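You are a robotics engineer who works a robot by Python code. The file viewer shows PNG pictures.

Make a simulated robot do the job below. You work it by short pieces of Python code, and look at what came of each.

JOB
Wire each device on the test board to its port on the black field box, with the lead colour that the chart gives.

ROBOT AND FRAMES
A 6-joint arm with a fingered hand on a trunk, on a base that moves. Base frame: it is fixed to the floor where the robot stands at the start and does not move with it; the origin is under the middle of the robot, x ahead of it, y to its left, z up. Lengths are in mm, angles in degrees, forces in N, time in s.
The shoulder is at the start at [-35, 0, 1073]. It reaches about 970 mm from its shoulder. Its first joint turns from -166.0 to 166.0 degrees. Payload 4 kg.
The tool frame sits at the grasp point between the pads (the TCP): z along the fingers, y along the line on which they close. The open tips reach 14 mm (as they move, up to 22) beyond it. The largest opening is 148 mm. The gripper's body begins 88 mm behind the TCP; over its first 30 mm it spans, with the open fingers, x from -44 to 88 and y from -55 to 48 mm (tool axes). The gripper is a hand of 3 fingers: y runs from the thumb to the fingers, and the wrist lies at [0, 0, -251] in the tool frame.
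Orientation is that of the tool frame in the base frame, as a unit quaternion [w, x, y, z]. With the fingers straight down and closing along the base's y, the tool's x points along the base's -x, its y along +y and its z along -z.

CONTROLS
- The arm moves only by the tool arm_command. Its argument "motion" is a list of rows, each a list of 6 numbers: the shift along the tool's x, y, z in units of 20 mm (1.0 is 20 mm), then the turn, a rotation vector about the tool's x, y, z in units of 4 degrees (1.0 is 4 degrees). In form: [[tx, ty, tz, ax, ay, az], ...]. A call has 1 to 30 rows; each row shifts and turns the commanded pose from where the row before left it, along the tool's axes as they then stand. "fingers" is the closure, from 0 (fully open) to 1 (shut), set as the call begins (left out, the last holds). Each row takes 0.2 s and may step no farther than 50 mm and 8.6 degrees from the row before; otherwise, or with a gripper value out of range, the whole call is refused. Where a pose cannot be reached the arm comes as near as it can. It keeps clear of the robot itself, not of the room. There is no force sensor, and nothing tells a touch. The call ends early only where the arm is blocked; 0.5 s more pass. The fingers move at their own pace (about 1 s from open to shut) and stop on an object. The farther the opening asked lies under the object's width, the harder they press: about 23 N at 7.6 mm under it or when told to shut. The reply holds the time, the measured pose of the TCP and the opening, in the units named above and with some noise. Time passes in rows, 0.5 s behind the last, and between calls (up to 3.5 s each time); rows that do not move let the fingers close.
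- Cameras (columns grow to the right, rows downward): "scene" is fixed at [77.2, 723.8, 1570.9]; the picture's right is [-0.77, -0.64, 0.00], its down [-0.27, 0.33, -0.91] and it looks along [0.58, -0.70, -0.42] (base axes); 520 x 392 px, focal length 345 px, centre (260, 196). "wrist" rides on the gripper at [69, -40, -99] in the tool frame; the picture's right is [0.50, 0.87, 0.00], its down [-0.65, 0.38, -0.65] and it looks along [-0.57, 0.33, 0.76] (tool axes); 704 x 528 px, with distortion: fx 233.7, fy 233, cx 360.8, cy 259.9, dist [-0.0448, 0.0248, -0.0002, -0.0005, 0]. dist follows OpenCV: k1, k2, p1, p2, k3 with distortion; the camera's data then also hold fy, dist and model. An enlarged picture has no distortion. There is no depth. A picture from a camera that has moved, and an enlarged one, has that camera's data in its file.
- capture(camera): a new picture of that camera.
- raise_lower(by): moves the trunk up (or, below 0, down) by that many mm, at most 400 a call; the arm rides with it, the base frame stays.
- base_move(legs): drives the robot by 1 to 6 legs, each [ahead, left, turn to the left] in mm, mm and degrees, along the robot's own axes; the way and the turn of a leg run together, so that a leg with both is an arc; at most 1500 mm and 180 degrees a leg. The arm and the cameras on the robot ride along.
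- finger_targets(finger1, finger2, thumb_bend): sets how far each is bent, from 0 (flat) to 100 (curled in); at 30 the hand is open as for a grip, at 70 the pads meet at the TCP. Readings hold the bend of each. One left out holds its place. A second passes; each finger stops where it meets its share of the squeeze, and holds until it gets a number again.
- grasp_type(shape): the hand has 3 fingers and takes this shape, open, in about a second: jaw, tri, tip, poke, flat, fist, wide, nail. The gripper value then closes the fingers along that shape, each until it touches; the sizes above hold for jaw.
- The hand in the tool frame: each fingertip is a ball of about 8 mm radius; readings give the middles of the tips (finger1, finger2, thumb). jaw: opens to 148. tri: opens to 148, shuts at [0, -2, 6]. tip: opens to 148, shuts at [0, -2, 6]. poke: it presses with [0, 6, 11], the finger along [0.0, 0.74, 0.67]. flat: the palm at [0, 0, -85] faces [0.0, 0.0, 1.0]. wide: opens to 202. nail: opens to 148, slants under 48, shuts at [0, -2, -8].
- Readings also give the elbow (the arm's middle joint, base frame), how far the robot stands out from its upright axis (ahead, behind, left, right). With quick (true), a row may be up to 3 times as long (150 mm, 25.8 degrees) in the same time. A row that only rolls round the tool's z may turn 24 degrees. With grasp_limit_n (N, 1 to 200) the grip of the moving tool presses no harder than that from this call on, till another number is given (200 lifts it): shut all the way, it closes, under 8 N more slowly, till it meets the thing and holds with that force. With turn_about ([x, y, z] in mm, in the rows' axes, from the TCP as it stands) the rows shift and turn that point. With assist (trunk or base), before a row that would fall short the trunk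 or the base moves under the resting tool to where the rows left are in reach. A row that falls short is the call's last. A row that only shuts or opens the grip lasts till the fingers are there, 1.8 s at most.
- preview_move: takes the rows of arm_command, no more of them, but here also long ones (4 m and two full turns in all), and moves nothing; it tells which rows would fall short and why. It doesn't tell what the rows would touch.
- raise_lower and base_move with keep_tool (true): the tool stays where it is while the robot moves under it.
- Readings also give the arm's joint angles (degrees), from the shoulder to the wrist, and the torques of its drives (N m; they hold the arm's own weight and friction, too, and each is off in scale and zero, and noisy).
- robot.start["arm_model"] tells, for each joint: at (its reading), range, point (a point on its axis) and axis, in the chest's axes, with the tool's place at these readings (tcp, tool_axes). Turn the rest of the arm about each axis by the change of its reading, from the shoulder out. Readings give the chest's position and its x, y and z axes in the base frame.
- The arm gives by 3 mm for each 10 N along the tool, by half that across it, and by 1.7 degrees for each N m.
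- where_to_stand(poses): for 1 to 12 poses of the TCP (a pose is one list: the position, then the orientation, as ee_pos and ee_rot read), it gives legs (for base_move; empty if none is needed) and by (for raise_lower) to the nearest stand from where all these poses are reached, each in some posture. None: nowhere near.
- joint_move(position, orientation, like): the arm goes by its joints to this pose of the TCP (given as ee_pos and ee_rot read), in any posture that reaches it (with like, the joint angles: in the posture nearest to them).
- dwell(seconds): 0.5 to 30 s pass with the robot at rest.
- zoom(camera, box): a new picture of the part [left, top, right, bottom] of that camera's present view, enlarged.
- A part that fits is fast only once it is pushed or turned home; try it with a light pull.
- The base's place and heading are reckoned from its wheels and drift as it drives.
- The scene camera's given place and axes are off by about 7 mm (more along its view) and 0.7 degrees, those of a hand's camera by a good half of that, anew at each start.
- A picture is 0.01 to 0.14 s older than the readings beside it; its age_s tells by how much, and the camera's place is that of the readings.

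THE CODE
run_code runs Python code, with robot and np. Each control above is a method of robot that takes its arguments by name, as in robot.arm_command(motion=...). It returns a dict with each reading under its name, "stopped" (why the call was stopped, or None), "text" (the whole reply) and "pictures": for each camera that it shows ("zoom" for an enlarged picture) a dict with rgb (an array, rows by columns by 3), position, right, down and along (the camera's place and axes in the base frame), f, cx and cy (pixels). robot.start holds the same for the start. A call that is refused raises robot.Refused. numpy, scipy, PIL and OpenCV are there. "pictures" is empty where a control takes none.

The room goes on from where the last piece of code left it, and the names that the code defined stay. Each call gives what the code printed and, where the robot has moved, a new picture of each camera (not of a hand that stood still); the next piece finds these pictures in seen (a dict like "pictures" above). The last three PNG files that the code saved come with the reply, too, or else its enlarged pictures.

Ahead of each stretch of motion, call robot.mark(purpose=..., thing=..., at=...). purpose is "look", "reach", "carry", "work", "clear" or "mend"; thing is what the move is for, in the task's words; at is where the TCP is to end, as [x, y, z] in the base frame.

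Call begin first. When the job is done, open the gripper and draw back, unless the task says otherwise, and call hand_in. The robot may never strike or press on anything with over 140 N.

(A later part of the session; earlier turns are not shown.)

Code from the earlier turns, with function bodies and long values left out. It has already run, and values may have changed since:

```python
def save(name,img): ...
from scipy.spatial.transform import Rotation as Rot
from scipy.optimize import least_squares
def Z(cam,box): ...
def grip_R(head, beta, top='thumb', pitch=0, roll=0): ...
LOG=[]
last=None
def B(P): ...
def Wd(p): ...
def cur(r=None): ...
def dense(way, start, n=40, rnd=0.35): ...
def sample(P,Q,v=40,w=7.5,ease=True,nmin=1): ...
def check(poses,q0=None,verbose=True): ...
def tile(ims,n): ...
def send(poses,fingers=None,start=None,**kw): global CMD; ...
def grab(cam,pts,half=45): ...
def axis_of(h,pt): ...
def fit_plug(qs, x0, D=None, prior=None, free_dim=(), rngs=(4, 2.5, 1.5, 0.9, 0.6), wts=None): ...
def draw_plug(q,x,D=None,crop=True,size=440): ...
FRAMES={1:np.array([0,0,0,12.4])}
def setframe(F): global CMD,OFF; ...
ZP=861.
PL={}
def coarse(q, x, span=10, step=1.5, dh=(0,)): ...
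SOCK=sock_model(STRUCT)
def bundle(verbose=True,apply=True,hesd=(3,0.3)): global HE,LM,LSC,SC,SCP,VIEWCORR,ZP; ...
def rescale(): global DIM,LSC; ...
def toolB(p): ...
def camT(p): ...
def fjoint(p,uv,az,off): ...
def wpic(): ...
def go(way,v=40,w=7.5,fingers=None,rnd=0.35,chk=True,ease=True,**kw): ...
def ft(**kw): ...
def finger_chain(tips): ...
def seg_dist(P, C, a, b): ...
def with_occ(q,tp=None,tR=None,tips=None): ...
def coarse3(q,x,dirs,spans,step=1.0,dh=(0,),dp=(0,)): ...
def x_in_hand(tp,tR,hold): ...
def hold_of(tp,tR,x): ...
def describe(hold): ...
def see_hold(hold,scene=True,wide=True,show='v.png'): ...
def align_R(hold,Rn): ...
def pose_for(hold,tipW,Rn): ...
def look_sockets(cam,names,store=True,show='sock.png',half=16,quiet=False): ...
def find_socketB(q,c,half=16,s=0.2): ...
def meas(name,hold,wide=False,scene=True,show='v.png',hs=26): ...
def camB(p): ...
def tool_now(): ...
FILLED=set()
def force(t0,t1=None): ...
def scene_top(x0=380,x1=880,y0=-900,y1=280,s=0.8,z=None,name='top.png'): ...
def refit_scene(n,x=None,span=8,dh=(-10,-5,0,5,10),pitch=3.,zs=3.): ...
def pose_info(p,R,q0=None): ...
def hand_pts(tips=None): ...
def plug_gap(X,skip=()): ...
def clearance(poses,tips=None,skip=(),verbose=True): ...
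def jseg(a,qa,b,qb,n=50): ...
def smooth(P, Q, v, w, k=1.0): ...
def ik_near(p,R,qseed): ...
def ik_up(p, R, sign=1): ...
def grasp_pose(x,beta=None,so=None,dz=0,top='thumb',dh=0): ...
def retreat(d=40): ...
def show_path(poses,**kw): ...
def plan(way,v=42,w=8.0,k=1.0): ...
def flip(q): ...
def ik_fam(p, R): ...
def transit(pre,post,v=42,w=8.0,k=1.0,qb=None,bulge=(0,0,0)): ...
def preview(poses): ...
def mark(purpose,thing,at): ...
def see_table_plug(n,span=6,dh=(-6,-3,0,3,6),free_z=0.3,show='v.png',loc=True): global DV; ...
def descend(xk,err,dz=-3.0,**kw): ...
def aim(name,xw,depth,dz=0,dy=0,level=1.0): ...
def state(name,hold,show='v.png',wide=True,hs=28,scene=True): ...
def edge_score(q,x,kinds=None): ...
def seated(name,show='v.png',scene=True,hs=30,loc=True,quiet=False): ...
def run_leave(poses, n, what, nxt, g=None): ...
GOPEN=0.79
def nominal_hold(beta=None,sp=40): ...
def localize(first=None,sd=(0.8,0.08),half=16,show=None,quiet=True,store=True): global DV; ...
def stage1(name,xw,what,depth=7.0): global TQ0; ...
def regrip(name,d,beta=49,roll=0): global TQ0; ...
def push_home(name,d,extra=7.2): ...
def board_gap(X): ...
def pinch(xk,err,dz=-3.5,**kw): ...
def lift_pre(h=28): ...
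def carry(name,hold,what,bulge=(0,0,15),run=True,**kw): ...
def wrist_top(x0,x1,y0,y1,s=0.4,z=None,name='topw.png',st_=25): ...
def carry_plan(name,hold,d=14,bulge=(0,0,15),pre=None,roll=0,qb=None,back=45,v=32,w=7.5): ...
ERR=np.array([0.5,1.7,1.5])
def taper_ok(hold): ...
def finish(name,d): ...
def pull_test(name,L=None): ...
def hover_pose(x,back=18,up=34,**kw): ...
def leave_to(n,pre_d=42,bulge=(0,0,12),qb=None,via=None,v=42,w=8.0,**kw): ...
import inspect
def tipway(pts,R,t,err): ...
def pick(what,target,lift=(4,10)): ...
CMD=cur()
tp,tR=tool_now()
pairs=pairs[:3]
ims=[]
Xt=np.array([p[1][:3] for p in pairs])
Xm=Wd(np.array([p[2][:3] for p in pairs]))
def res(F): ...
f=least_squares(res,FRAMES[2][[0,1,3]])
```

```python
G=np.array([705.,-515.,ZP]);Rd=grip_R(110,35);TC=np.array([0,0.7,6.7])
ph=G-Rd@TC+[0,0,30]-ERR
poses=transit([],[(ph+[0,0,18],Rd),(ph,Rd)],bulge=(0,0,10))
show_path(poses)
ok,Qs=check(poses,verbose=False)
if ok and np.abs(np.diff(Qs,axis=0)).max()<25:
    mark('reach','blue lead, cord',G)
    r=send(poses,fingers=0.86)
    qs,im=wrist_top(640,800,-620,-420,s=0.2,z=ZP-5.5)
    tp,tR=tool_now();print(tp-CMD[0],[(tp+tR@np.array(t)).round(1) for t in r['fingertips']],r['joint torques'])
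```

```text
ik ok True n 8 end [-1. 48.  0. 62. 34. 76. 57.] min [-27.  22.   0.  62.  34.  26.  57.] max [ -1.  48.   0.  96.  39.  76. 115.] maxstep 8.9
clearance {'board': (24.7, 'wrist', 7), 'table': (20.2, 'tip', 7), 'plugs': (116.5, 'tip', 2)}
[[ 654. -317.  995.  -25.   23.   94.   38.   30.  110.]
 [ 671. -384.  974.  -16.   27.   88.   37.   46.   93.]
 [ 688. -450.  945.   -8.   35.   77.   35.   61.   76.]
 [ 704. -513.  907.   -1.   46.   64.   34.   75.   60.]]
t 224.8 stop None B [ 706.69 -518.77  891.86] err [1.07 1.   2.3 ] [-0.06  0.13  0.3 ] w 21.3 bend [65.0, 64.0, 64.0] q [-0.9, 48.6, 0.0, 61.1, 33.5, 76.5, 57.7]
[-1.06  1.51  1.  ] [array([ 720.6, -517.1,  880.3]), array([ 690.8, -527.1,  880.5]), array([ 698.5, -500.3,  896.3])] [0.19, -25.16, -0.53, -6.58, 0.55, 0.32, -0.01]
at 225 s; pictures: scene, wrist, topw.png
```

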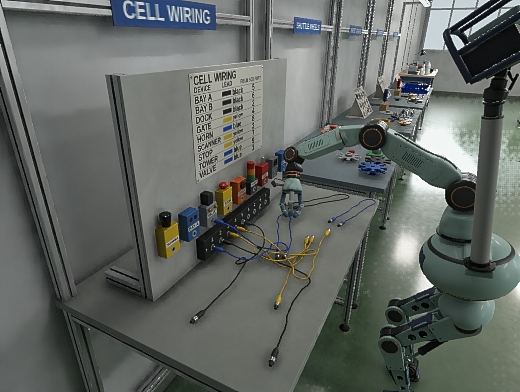

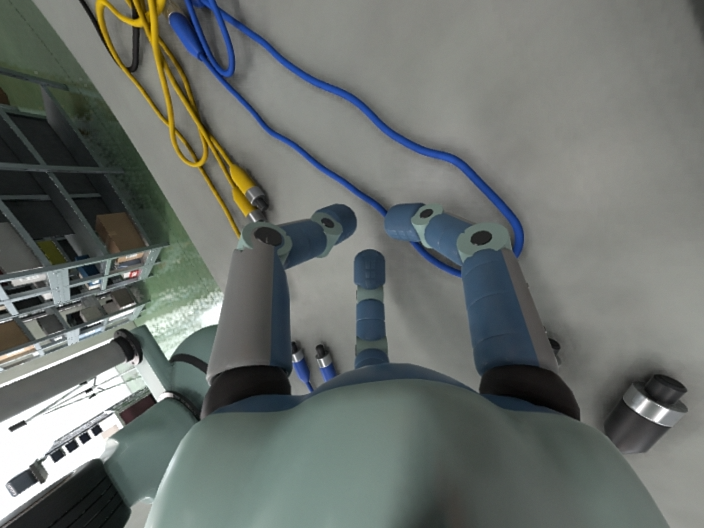

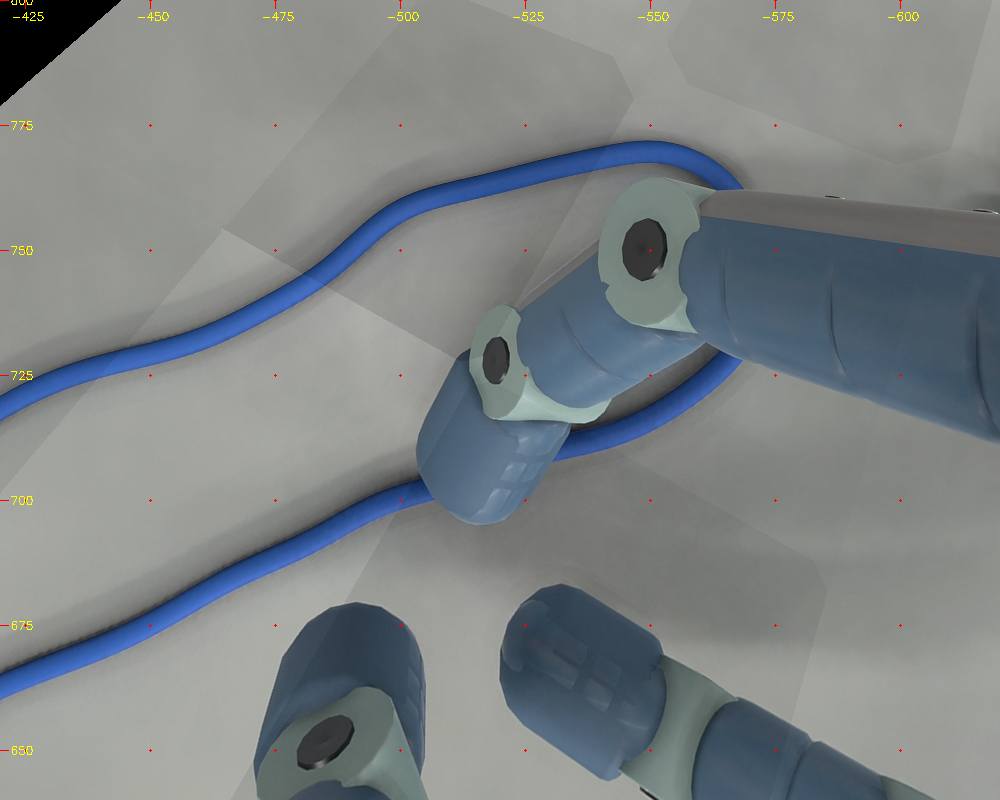

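```python
TQ0=np.array(last['joint torques']);p0=CMD[0].copy()
send([(p0+[0,0,z],Rd) for z in(-10,-20,-26)])
r=send([(p0+[0,0,z],Rd) for z in(-29,-31.5,-32.5)],fingers=1.0)
tp,tR=tool_now();print(tp-CMD[0],[(tp+tR@np.array(t)).round(1) for t in r['fingertips']],r['fingertips'],force(TQ0))
p=Z('wrist',[290,170,450,290]);save('v.png',p['rgb'])
```

```text
t 225.8 stop None B [ 706.6  -519.16  865.96] err [0.98 0.61 2.4 ] [-0.06  0.13  0.3 ] w 21.3 bend [65.0, 64.0, 64.0] q [-0.9, 50.7, 0.0, 61.4, 33.9, 74.6, 56.3]
t 226.8 stop None B [ 705.92 -520.85  862.66] err [ 0.3  -1.08  5.6 ] [-0.06  0.05  0.16] w 0.2 bend [70.0, 70.0, 70.0] q [-0.8, 51.1, 0.0, 61.3, 33.9, 74.3, 56.0]
[ 0.07 -1.03  5.28] [array([ 712. , -518.1,  856.3]), array([ 697.3, -521.6,  856.6]), array([ 701.7, -510.6,  861.1])] [[6.9, 3.2, 5.2], [-8.1, 1.5, 5.9], [-0.2, -8.2, 7.3]] [-1.11  1.59 -6.75]
at 227 s; pictures: scene, wrist, v.png
```

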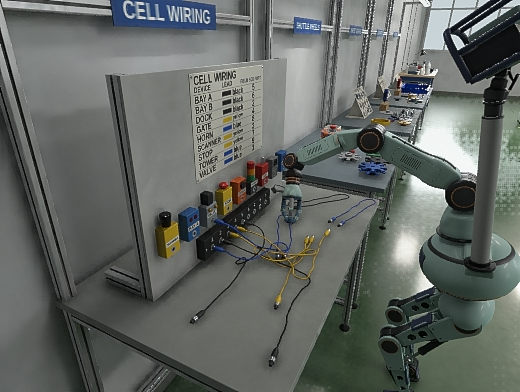

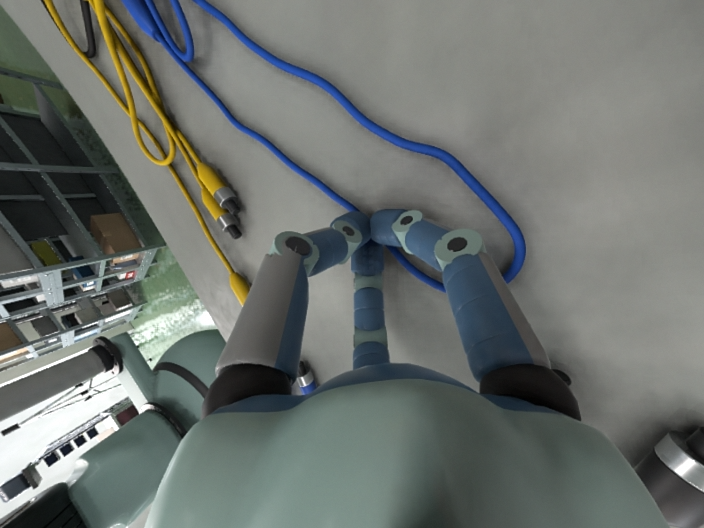

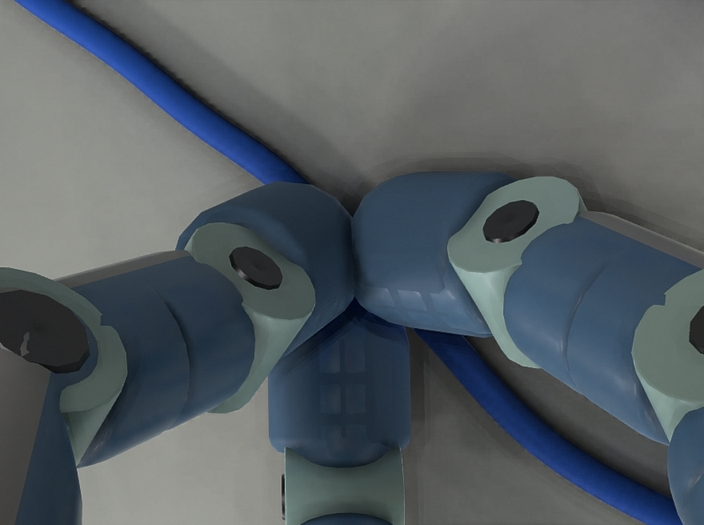

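```python
zc=CMD[0][2]+(Rd@TC)[2]+0.5
def dragway(pts,beta=35): 
    return [(np.array([x,y,zc])-grip_R(h,beta)@TC,grip_R(h,beta)) for x,y,h in pts]
way=dragway([(697,-535,102),(664,-577,85),(630,-635,74)])
poses=plan(way,v=15,w=5,k=0.8);show_path(poses)
mark('work','blue lead, slide it out from under the heap',way[-1][0])
r=send(poses);tp,tR=tool_now();print(tp-CMD[0],r['fingertips'])
qs,im=scene_top(380,880,-1000,-150,s=0.55)
```

```text
ik ok True n 11 end [ 13.  32.   0. 104.  54.  48.  50.] min [-1. 32.  0. 61. 34. 48. 50.] max [ 13.  51.   0. 104.  54.  74.  56.] maxstep 6.0
clearance {'board': (30.3, 'wrist', 0), 'table': (-8.1, 'tip', 0), 'plugs': (170.8, 'cam', 0)}
[[ 703. -525.  857.   -0.   50.   65.   35.   71.   56.]
 [ 690. -548.  858.    3.   44.   77.   40.   63.   56.]
 [ 671. -571.  858.    5.   39.   88.   45.   56.   56.]
 [ 655. -595.  858.    8.   36.   95.   49.   52.   54.]
 [ 640. -619.  858.   11.   34.  100.   52.   49.   52.]
 [ 629. -638.  858.   13.   32.  104.   54.   48.   50.]]
t 229.7 stop None B [ 631.51 -636.89  862.16] err [2.41 1.25 4.6 ] [ 0.22 -0.38 -0.1 ] w 0.2 bend [71.0, 71.0, 70.0] q [13.1, 31.6, 0.0, 103.7, 54.7, 48.2, 50.3]
[0.08 2.11 4.19] [[5.1, 1.0, 7.0], [-3.9, 1.0, 6.9], [0.4, -7.1, 8.7]]
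at 230 s; pictures: scene, wrist, top.png
```

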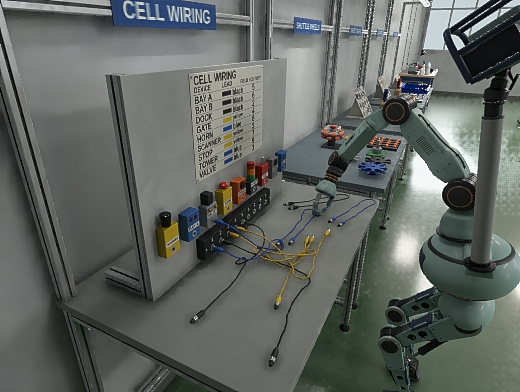

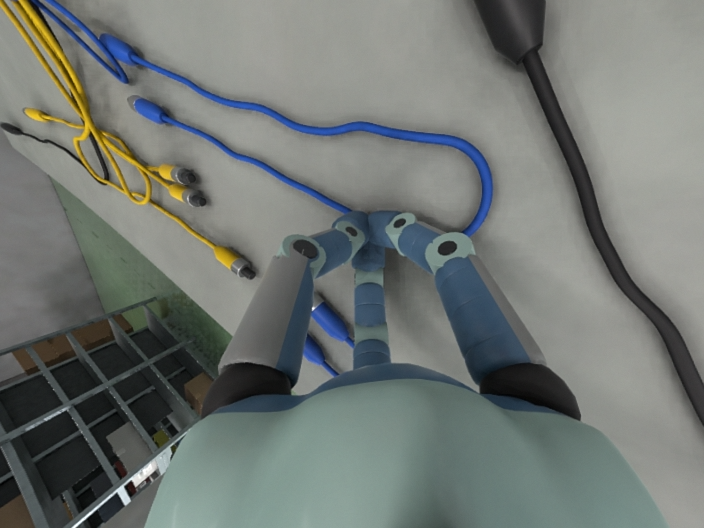

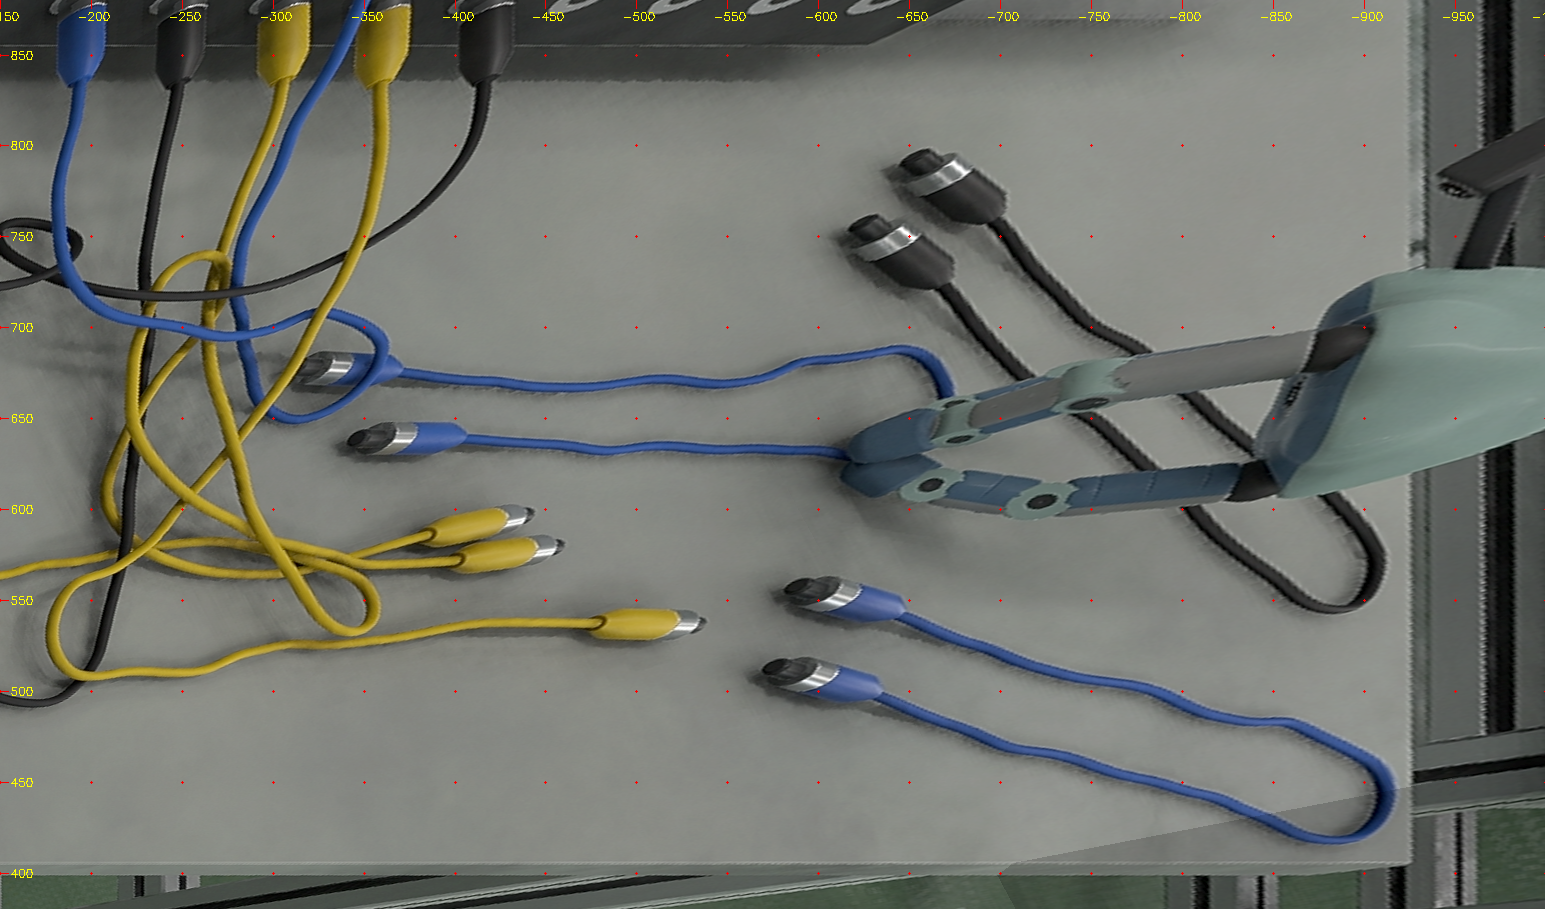

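```python
way=dragway([(600,-692,68),(574,-750,70)])
poses=plan(way,v=17,w=5,k=0.8);check(poses)
r=send(poses);tp,tR=tool_now();print(tp-CMD[0],r['fingertips'])
qs,im=scene_top(380,880,-1000,-150,s=0.55)
```

```text
ik ok True n 9 end [ 28.  31.   0. 109.  53.  52.  41.] min [ 13.  30.   0. 104.  53.  48.  41.] max [ 28.  32.   0. 110.  57.  52.  50.] maxstep 1.9
t 232.2 stop None B [ 575.51 -750.76  861.16] err [2.63 2.31 3.6 ] [ 0.25  0.02 -0.06] w 0.2 bend [71.0, 71.0, 70.0] q [28.0, 30.4, 0.0, 108.1, 52.5, 53.1, 41.6]
[0.31 2.68 3.97] [[5.1, 1.0, 7.0], [-3.9, 1.0, 6.9], [0.4, -7.1, 8.7]]
at 232 s; pictures: scene, wrist, top.png
```

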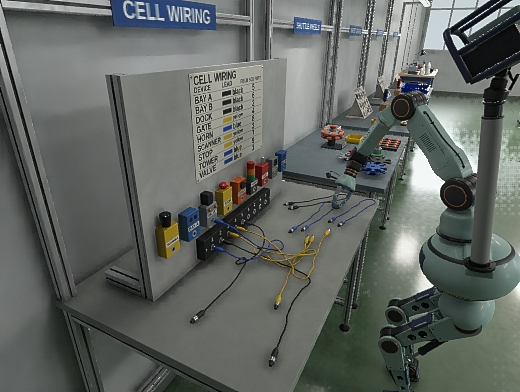

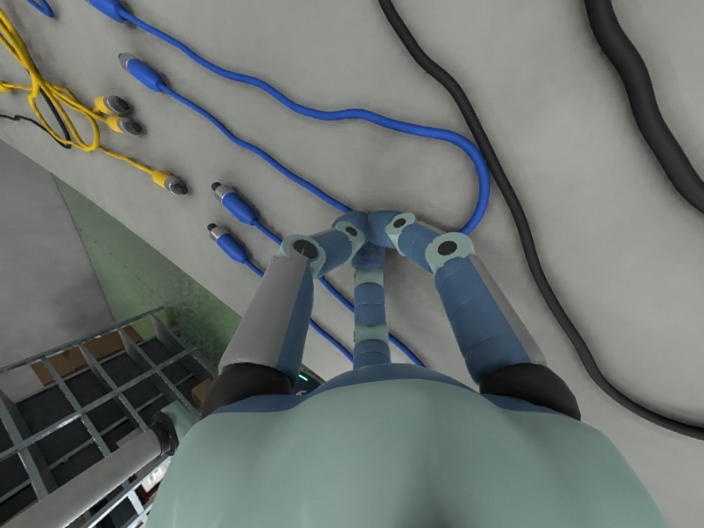

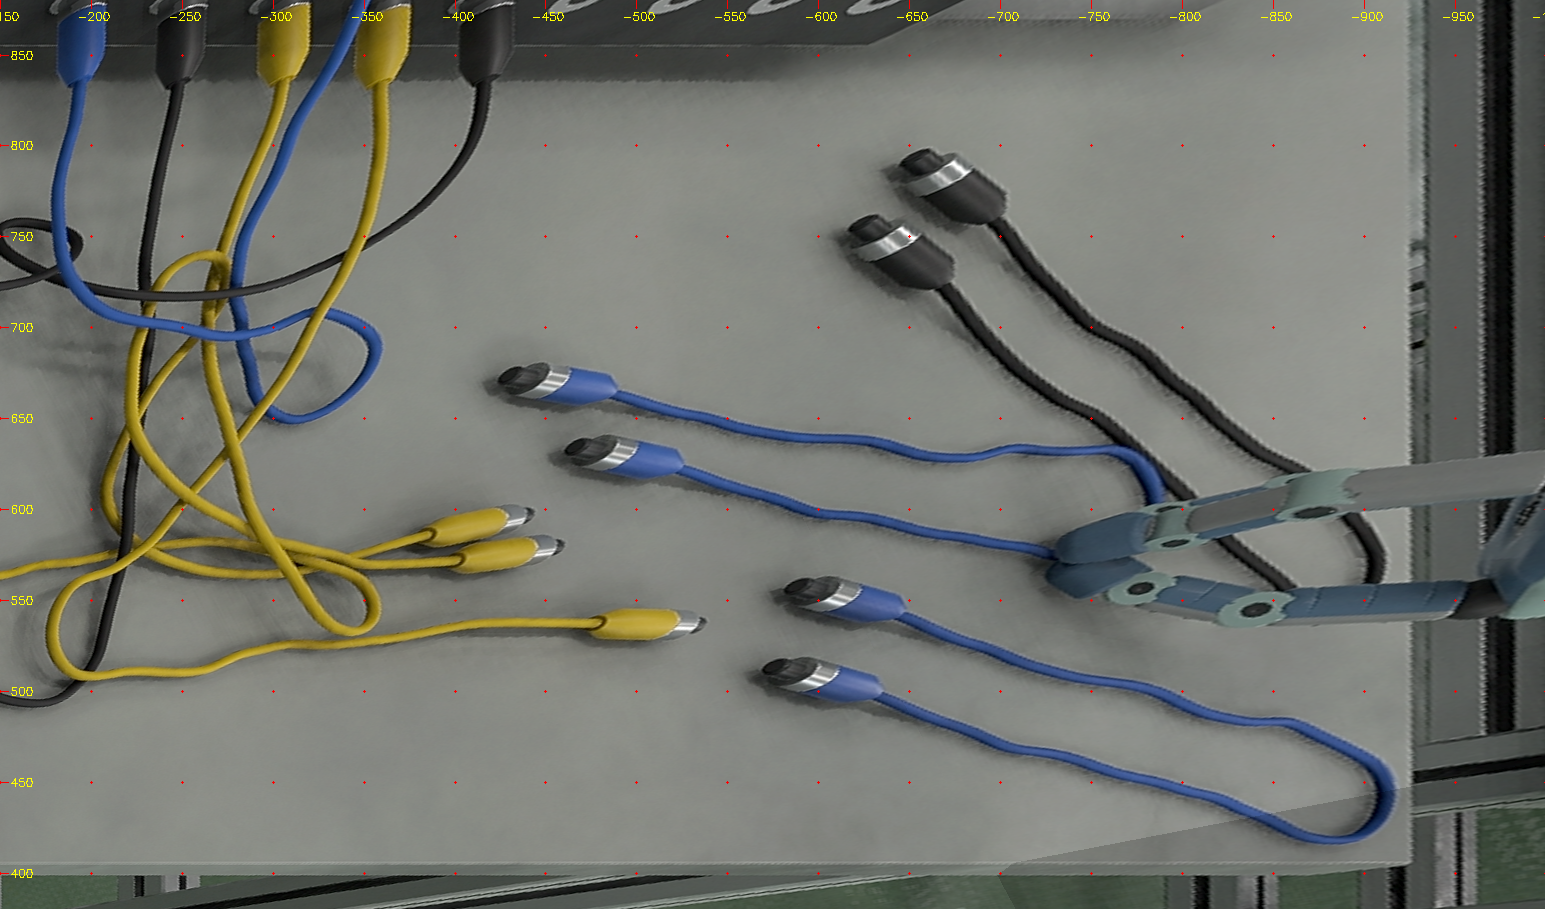

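```python
ims=[refit_scene('B2a',x=[670,-452,ZP,82,0]),refit_scene('B2b',x=[630,-489,ZP,80,0])];save('v1.png',tile(ims,2))
hv=hover_pose(PL['B2b'],back=22,up=26,beta=40);hv=(hv[0]-ERR,hv[1])
poses=plan([(CMD[0]+[0,0,14],CMD[1]),(CMD[0]+[10,45,42],grip_R(74,37)),(hv[0]+[-5,-28,14],hv[1]),hv],v=36,w=6,k=0.8)
poses=[(CMD[0]+[0,0,4],CMD[1])]+poses
show_path(poses)
mark('reach','blue lead, first plug',grasp_pose(PL['B2a'])[0])
r=send(poses,fingers=GOPEN)
xb_,err=see_table_plug('B2b');xa_,_=see_table_plug('B2a',show=None)
qs,im=wrist_top(560,720,-600,-400,s=0.22,z=ZP-3)
```

```text
B2a [ 670.21 -449.6   855.17   80.01   -0.01] [(122, 143)]
B2b [ 630.33 -486.21  855.17   77.84   -0.01] [(122, 143)]
ik ok True n 10 end [  3.  28.   0. 107.  61.  47.  51.] min [  3.  25.   0. 107.  52.  47.  41.] max [ 28.  30.   0. 109.  61.  55.  51.] maxstep 3.6
clearance {'board': (135.0, 'cam', 8), 'table': (-3.9, 'tip', 0), 'plugs': (222.2, 'j3', 9)}
[[ 573. -753.  862.   28.   30.  109.   52.   53.   41.]
 [ 580. -723.  890.   25.   27.  109.   52.   55.   44.]
 [ 593. -663.  901.   19.   26.  109.   54.   54.   46.]
 [ 606. -601.  904.   11.   25.  109.   57.   52.   49.]
 [ 619. -540.  898.    4.   27.  107.   60.   48.   51.]]
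t 234.6 stop None B [ 623.56 -525.93  892.96] err [1.99 0.3  1.43] [-0.2   0.18 -0.06] w 31.3 bend [61.0, 61.0, 62.0] q [2.4, 27.8, 0.0, 106.5, 60.2, 47.2, 52.6]
B2b [ 633.24 -486.85  855.58   73.85    0.11] [(107, 129)] moved [ 2.91 -0.64  0.41 -3.99  0.12] tool err [1.37 1.11 2.24]
B2a [ 671.2  -452.1   855.56   79.78    0.44] [(113, 125)] moved [ 0.98 -2.5   0.39 -0.23  0.45] tool err [1.37 1.11 2.24]
at 235 s; pictures: scene, wrist, v1.png, v.png, topw.png
```

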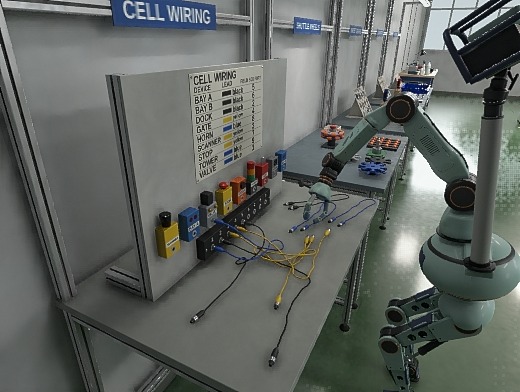

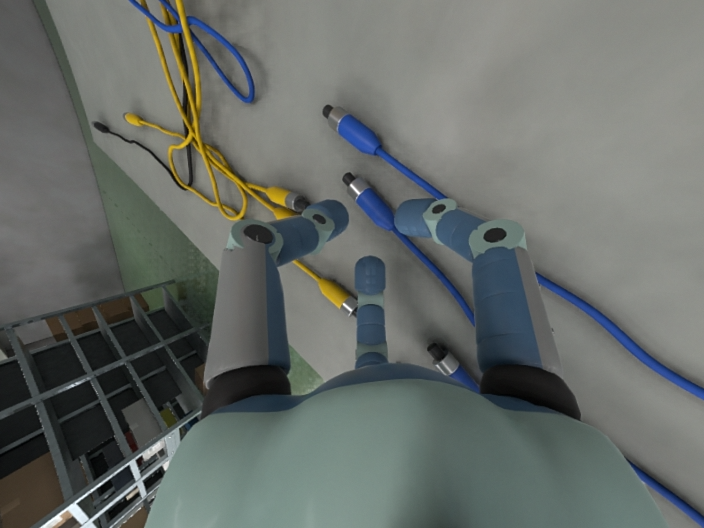

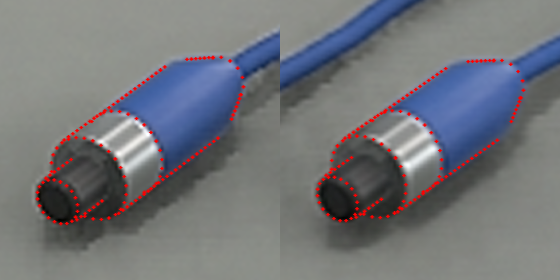

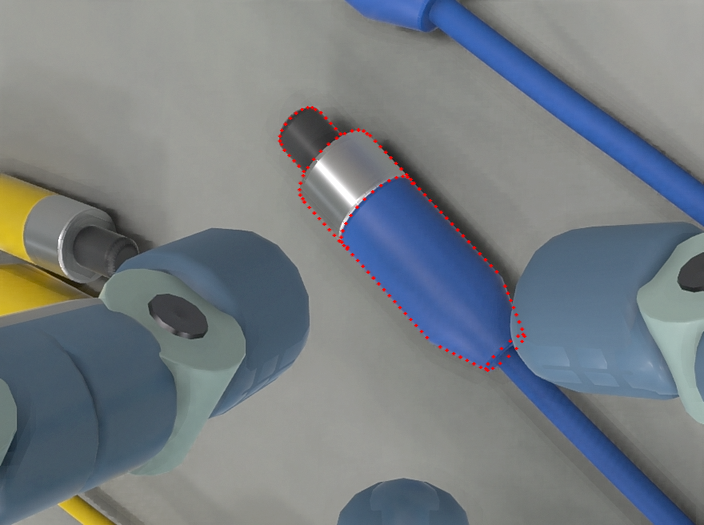

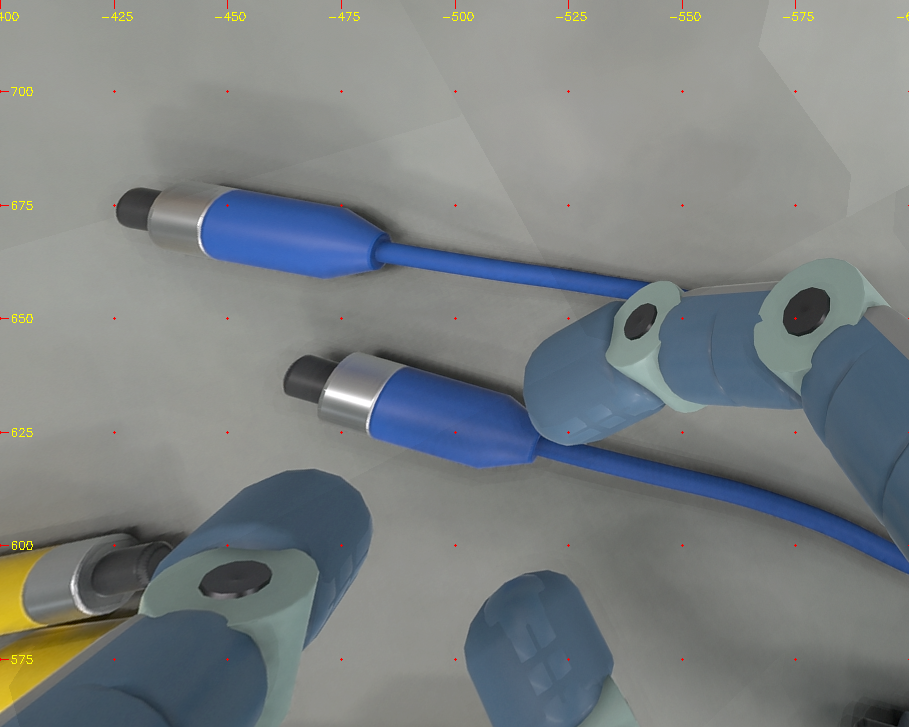

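```python
PL['B2b']=xb_;PL['B2a']=xa_
Rg=CMD[1];t1=np.array([20.0,11.6,6.2])
way=tipway([(641,-519,14),(638.5,-517.5,3),(630,-516.5,1.3),(613.5,-515,1.3)],Rg,t1,err)
p1=plan(way,v=10,w=4,k=0.35)
hv=hover_pose(PL['B2a'],back=14,up=26,beta=43);hv=(hv[0]-ERR,hv[1])
P,Q=dense([(way[-1][0]+[5,0,22],Rg),hv],way[-1],rnd=0);P,Q=smooth(P,Q,18,5,0.5);p2=sample(P,Q,v=18,w=5)
poses=p1+[p1[-1]]+p2
print(np.array([p+R@t1+err-[0,0,ZP] for p,R in [CMD]+poses]).round(1));check(poses)
r=send(poses)
PL['B2b']=xb_+[-24,3,0,8,0]
PL['B2b'],_=see_table_plug('B2b',span=10,dh=(-12,-8,-4,0,4,8,12),show='v0.png')
xk,err=see_table_plug('B2a')
```

```text
[[ 641.5 -534.1   26.4]
 [ 641.3 -530.6   23.5]
 [ 641.1 -523.5   17.7]
 [ 640.2 -518.5   10.4]
 [ 636.1 -517.2    2.7]
 [ 627.2 -516.2    1.3]
 [ 618.1 -515.4    1.3]
 [ 613.5 -515.     1.3]
 [ 613.5 -515.     1.3]
 [ 615.5 -515.    10.1]
 [ 625.4 -512.6   23.4]
 [ 642.5 -506.7   24.5]
 [ 659.6 -500.7   25.4]
 [ 676.8 -494.7   26.3]
 [ 685.3 -491.8   26.8]]
ik ok True n 14 end [-1. 34.  0. 97. 61. 50. 56.] min [-1. 27.  0. 97. 60. 43. 44.] max [  2.  34.   0. 113.  68.  50.  56.] maxstep 4.1
t 238.0 stop None B [ 666.03 -484.55  895.06] err [0.98 0.58 2.91] [-0.03  0.04 -0.19] w 31.4 bend [61.0, 61.0, 62.0] q [-1.1, 33.5, 0.0, 96.3, 60.5, 50.0, 56.3]
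B2b [ 620.09 -477.59  855.15   68.58    0.22] [(24, 126)] moved [ 10.86   6.26  -0.43 -13.27   0.11] tool err [-0.6   1.83  2.61]
B2a [ 670.13 -451.07  855.67   79.81   -0.17] [(103, 129)] moved [-1.06  1.03  0.11  0.03 -0.61] tool err [-0.6   1.83  2.61]
at 238 s; pictures: scene, wrist, v0.png, v.png
```

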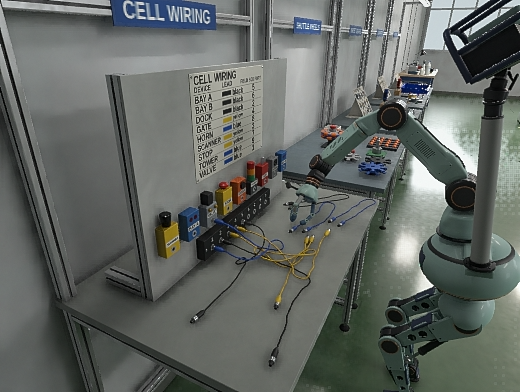

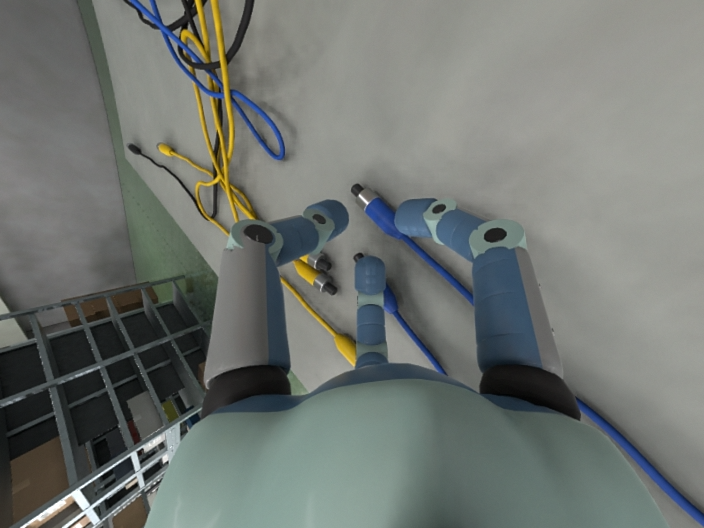

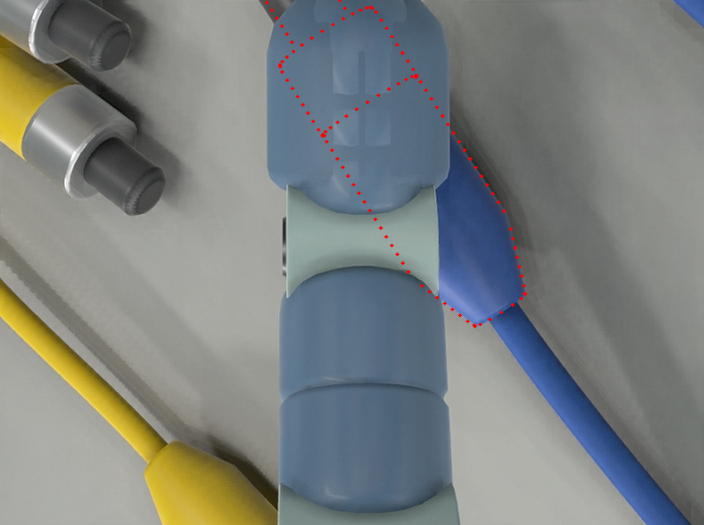

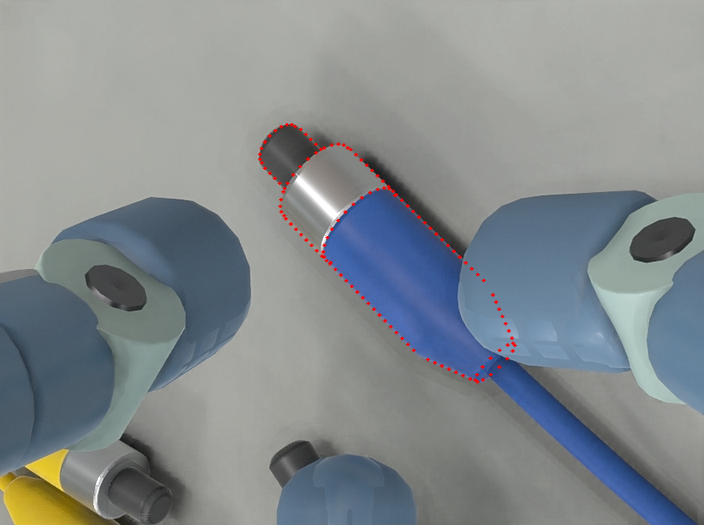

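```python
im=refit_scene('B2b',span=8);save('v.png',im)
def plug_pts(x):
    a=axis_of(x[3],x[4]);tip=np.array(x[:3])+20*a;s=np.arange(0,54.1,2.)
    return tip-s[:,None]*a,np.interp(s,[0,9.9,10,44,54],[4,4,7.7,7.7,4])
def finger_gap(pose,x,tips):
    P,rr=plug_pts(x);p,R=pose;g=[]
    for t,j3,j2,b in finger_chain(tips)[:2]:
        C=np.array([t+(j3-t)*s for s in np.linspace(0,1,5)]+[j3+(j2-j3)*s for s in np.linspace(0,1,5)[1:]])@R.T+p
        g.append((np.linalg.norm(C[:,None]-P[None],axis=2)-rr-8.3).min().round(1))
    return g
for op,ty in((20,11.3),(17.5,9.7)):
  for sh in(0,2,3.5):
    for dh in(0,6):
        xg=np.array([xk[0]+sh,xk[1],ZP,xk[3]+dh,0.]);pz=grasp_pose(xg,dz=0,beta=42)
        print(op,sh,dh,finger_gap(pz,PL['B2b'],[[op,ty,6],[-op,ty,6],[0,-21,6]]),finger_gap(pz,xk,[[op,ty,6],[-op,ty,6],[0,-21,6]]))
```

```text
B2b [ 619.86 -477.63  855.17   70.11    0.01] [(121, 143)]
20 0 0 [np.float64(48.3), np.float64(-4.4)] [np.float64(5.2), np.float64(5.2)]
20 0 6 [np.float64(50.6), np.float64(-0.1)] [np.float64(7.3), np.float64(2.9)]
20 2 0 [np.float64(50.3), np.float64(-2.7)] [np.float64(7.2), np.float64(3.3)]
20 2 6 [np.float64(52.6), np.float64(1.7)] [np.float64(9.3), np.float64(0.9)]
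20 3.5 0 [np.float64(51.8), np.float64(-1.3)] [np.float64(8.6), np.float64(1.8)]
20 3.5 6 [np.float64(54.1), np.float64(3.1)] [np.float64(10.7), np.float64(-0.5)]
17.5 0 0 [np.float64(45.8), np.float64(-2.6)] [np.float64(2.6), np.float64(2.6)]
17.5 0 6 [np.float64(48.0), np.float64(1.6)] [np.float64(4.6), np.float64(0.4)]
17.5 2 0 [np.float64(47.8), np.float64(-0.8)] [np.float64(4.5), np.float64(0.6)]
17.5 2 6 [np.float64(50.0), np.float64(3.4)] [np.float64(6.5), np.float64(-1.6)]
17.5 3.5 0 [np.float64(49.3), np.float64(0.6)] [np.float64(6.0), np.float64(-0.9)]
17.5 3.5 6 [np.float64(51.5), np.float64(4.8)] [np.float64(8.0), np.float64(-3.1)]
at 238 s; pictures: v.png
```

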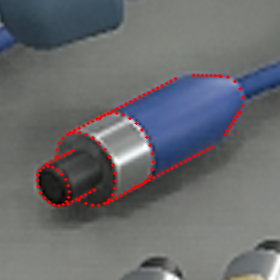

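```python
xg=np.array([xk[0]+2.5,xk[1]-0.4,ZP,xk[3],0.])
pz=grasp_pose(xg,dz=0,beta=42,dh=3,so=42.5);tt=[[18,10,6],[-18,10,6],[0,-21,6]];print(finger_gap(pz,PL['B2b'],tt),finger_gap(pz,xk,tt))
e=np.array([-0.3,1.5,2.2])
pg,Rg=grasp_pose(xg,dz=-3.2,beta=42,dh=3,so=42.5);pg=pg-e;a=axis_of(xg[3],0)
poses=plan([(pg+[0,0,15]-1*a,Rg),(pg,Rg)],v=11,w=4,k=0.5)
r=send(poses,fingers=0.825);tp,tR=tool_now();print(r['fingertips'],[(tp+tR@np.array(t)).round(1) for t in r['fingertips'][:2]],tp-CMD[0])
PL['B2a']=xk;x2,_=see_table_plug('B2a',span=3);describe(hold_of(tp,tR,x2))
```

```text
[np.float64(48.8), np.float64(0.5)] [np.float64(5.5), np.float64(0.6)]
t 239.5 stop None B [ 669.7  -470.82  865.06] err [ 0.2  -0.05  3.27] [ 0.12 -0.08 -0.06] w 27.2 bend [64.0, 64.0, 62.0] q [-2.7, 37.9, 0.0, 93.0, 59.3, 49.6, 55.2]
[[18.0, 8.4, 5.2], [-17.8, 9.2, 4.4], [-0.4, -21.1, 6.3]] [array([ 686.9, -474.8,  856.5]), array([ 651.3, -471.3,  856.6])] [-0.1   1.01  4.22]
B2a [ 671.46 -451.5   856.12   79.72    0.33] [(95, 129)] moved [ 1.32 -0.43  0.45 -0.09  0.5 ] tool err [-0.1   1.01  4.22]
hold c [-0.29 -6.97 19.67] beta 41.8 yaw 3.0 pinch at s=41.6 off axis [ 1.51 -0.32 -0.47]
at 239 s; pictures: scene, wrist, v.png
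```

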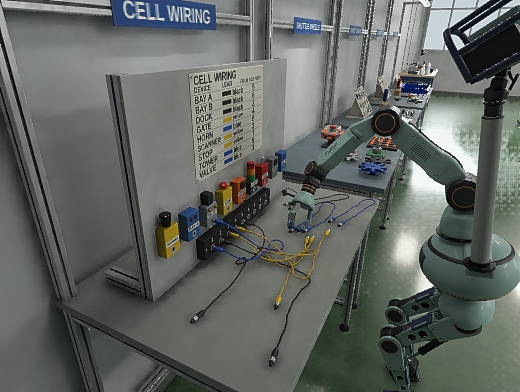

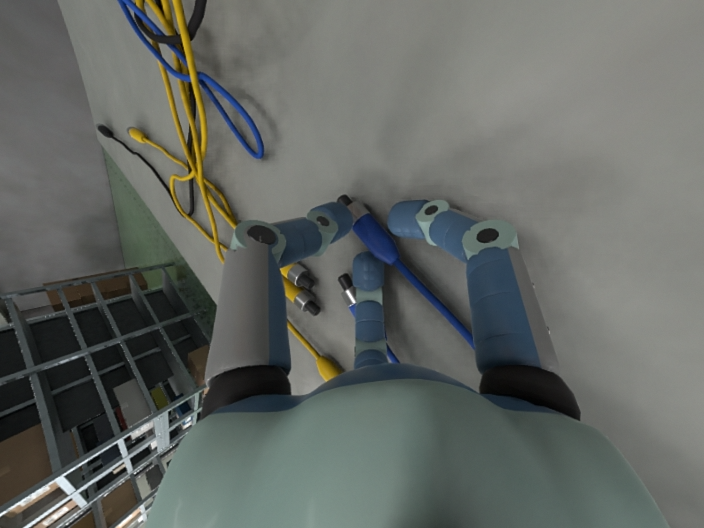

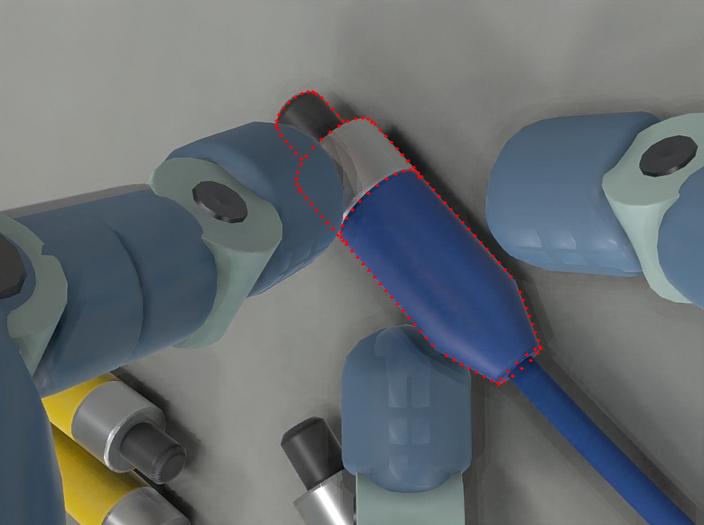

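```python
hold,xw=pick('blue lead, first plug','9')
poses=carry('9',hold,'blue lead, first plug',bulge=(-10,0,20),v=22,run=False)
```

```text
t 240.4 bend [66.0, 67.0, 62.0] w 16.2 tips [[13.6, 7.0, 4.4], [-12.9, 6.5, 5.6], [-0.4, -21.1, 6.3]] None
t 241.3 stop None B [ 670.23 -470.73  873.06] err [0.73 0.04 1.27] [ 0.13 -0.04 -0.17] w 16.8 bend [66.0, 67.0, 62.0] q [-2.7, 37.0, 0.0, 93.0, 58.8, 50.0, 56.2]
t 242.2 bend [68.0, 69.0, 62.0] w 12.7 tips [[12.9, 3.2, 5.2], [-12.0, 1.9, 3.1], [-0.4, -21.1, 6.3]] None
plug [ 672.03 -449.03  869.27   81.3     3.22] [(68, 129)]
hold c [  0.55 -11.92  17.82] beta 38.9 yaw 1.3 pinch at s=39.8 off axis [ 0.34 -0.96 -1.2 ]
ik ok True n 16 end [-11.  32.   0.  96. 121.  -9.  65.] min [-12.  22.   0.  93.  58.  -9.  56.] max [ -3.  37.   0. 110. 121.  50.  89.] maxstep 11.7
clearance {'board': (22.6, 'tip', 15), 'table': (10.9, 'tip', 0), 'plugs': (144.8, 'tip', 1)}
[[ 670. -471.  876.   -3.   37.   93.   59.   50.   56.]
 [ 672. -475.  902.   -3.   33.   96.   59.   48.   61.]
 [ 679. -489.  916.   -3.   28.  102.   65.   38.   66.]
 [ 688. -504.  925.   -4.   24.  107.   72.   28.   72.]
 [ 701. -519.  928.   -7.   22.  110.   79.   17.   78.]
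 [ 717. -534.  926.   -9.   22.  109.   86.    6.   84.]
 [ 736. -550.  918.  -12.   25.  107.   93.   -5.   89.]
 [ 776. -555.  908.  -12.   30.   98.  115.   -9.   72.]]
at 242 s; pictures: scene, wrist, v.png
```

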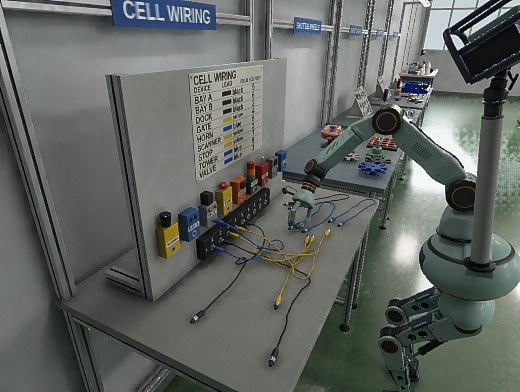

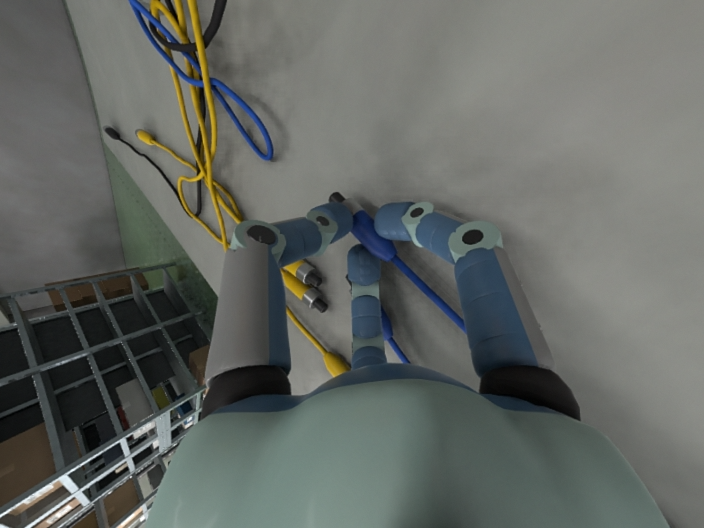

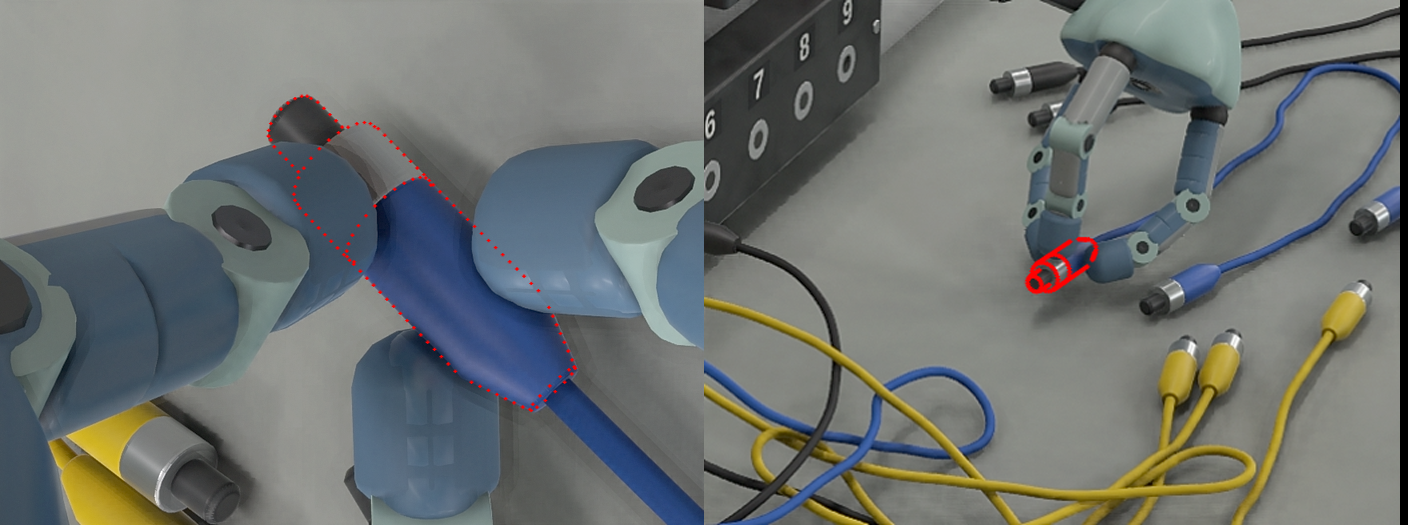

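```python
poses=carry('9',hold,'blue lead, first plug',bulge=(5,0,20),v=22,run=False,roll=-8)
ok,Qs=check(poses,verbose=False)
if ok and np.abs(np.diff(Qs,axis=0)).max()<15:
    mark('carry','blue lead, first plug',poses[-1][0])
    r=send(poses);print(r['fingertips'])
    DV=None
    ob=look_sockets('wrist',['9']+[n for n in SOCK if n not in FILLED and n!='9'])
```

```text
ik ok False n 16 end [-14.  33.   0.  94. 110. -17.  72.] min [-15.  23.   0.  93.  58. -17.  56.] max [ -3.  37.   0. 108. 110.  50.  84.] maxstep 6.4
clearance {'board': (22.6, 'tip', 15), 'table': (10.9, 'tip', 0), 'plugs': (142.1, 'tip', 3)}
[[ 670. -471.  876.   -3.   37.   93.   59.   50.   56.]
 [ 674. -475.  902.   -3.   33.   95.   59.   48.   60.]
 [ 688. -489.  915.   -4.   28.  102.   66.   37.   65.]
 [ 702. -503.  924.   -5.   25.  106.   73.   25.   69.]
 [ 715. -518.  928.   -8.   23.  108.   80.   13.   74.]
 [ 726. -533.  926.  -11.   23.  108.   90.    0.   77.]
 [ 738. -548.  919.  -15.   25.  106.   95.  -12.   84.]
 [ 776. -554.  908.  -15.   31.   97.  107.  -17.   76.]]
at 242 s; pictures: none, as the robot has not moved
```

```python
import io,contextlib
def quiet(f,*a,**k):
    with contextlib.redirect_stdout(io.StringIO()): return f(*a,**k)
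def best_of(mk,vs):
    # among a few samplings of one path, the one whose rows keep clear of the straight wrist
    out=[]
    for v in vs:
        ps=quiet(mk,v);ok,Qs=check(ps,verbose=False);st=np.abs(np.diff(Qs,axis=0)).max()
        out.append((ok and st<20,min(np.abs(Qs[:,5]).min(),2.5),-st,v,ps))
    out.sort(key=lambda o:o[:3],reverse=True);o=out[0];print('ok',o[0],'min j5 %.1f step %.1f'%(o[1],-o[2]),'v',o[3],'n',len(o[4]));assert o[0]
    return o[4]
poses=best_of(lambda v:carry('9',hold,'',bulge=(5,0,20),v=v,w=v/22*7.5,run=False,roll=-8),(19,20,21,22,23))
mark('carry','blue lead, first plug',poses[-1][0])
r=send(poses);print(r['fingertips'])
DV=None
ob=look_sockets('wrist',['9']+[n for n in SOCK if n not in FILLED and n!='9'])
```

```text
ok True min j5 2.4 step 6.8 v 23 n 15
t 245.6 stop None B [ 787.52 -552.38  906.96] err [1.5  1.64 1.17] [-0.06  0.01  0.21] w 13.5 bend [68.0, 69.0, 62.0] q [-14.3, 32.5, 0.0, 93.8, 112.3, -17.0, 70.1]
[[14.3, 4.0, 5.3], [-11.2, 2.9, 2.5], [-0.4, -21.1, 6.3]]
9 outer [0.   0.28 0.57] 10.57 1.0 inner [0.   0.42 0.2 ] 4.97 1.0 m 0.95
STOP outer [ 0.    1.93 -0.07] 10.77 0.76 inner [ 0.    2.48 -0.14] 4.98 1.0 m 0.95
DOCK outer [0.   1.32 0.18] 10.62 1.0 inner [0.   1.61 0.04] 4.98 1.0 m 0.97
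TOWER outer [0.   0.68 0.34] 10.6 1.0 inner [0.   1.01 0.19] 4.96 1.0 m 0.97
GATE outer [0.   0.39 0.54] 10.53 1.0 inner [0.   0.56 0.38] 4.95 1.0 m 0.97
at 246 s; pictures: scene, wrist, sock.png
```

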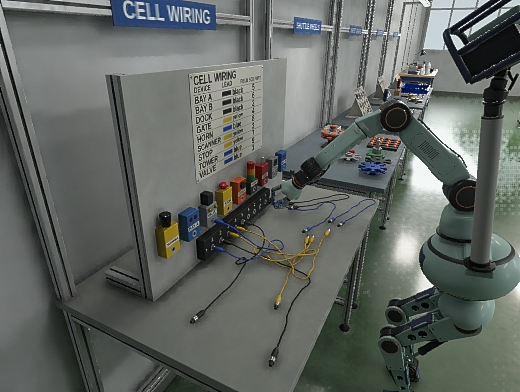

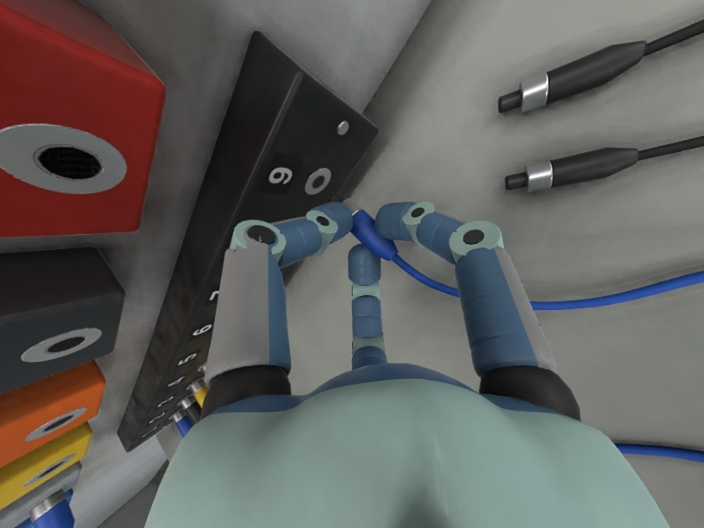

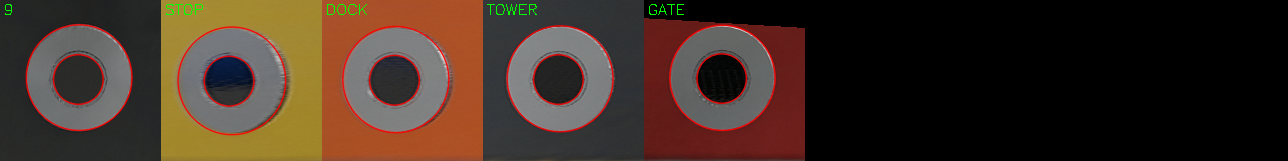

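```python
localize('9');hold,xa,xb=meas('9',hold,wide=True);print(tool_now()[0]-CMD[0])
```

```text
localize ['9', 'STOP', 'DOCK', 'TOWER', 'GATE'] [ 0.12 -0.4  -0.5   0.08  0.   -0.06] rms 0.18
wrist: tip [-15.26   0.08   0.75] ang [1.65 0.16] [(63, 129)]
both: tip [-15.33   0.08   0.8 ] ang [ 1.79 -0.09] [(64, 129), (61, 131)]
hold c [  0.59 -12.02  17.37] beta 38.6 yaw -0.2 pinch at s=40.5 off axis [ 0.9  -0.55 -0.69]
[-0.56  1.12  1.78]
at 246 s; pictures: v.png
```

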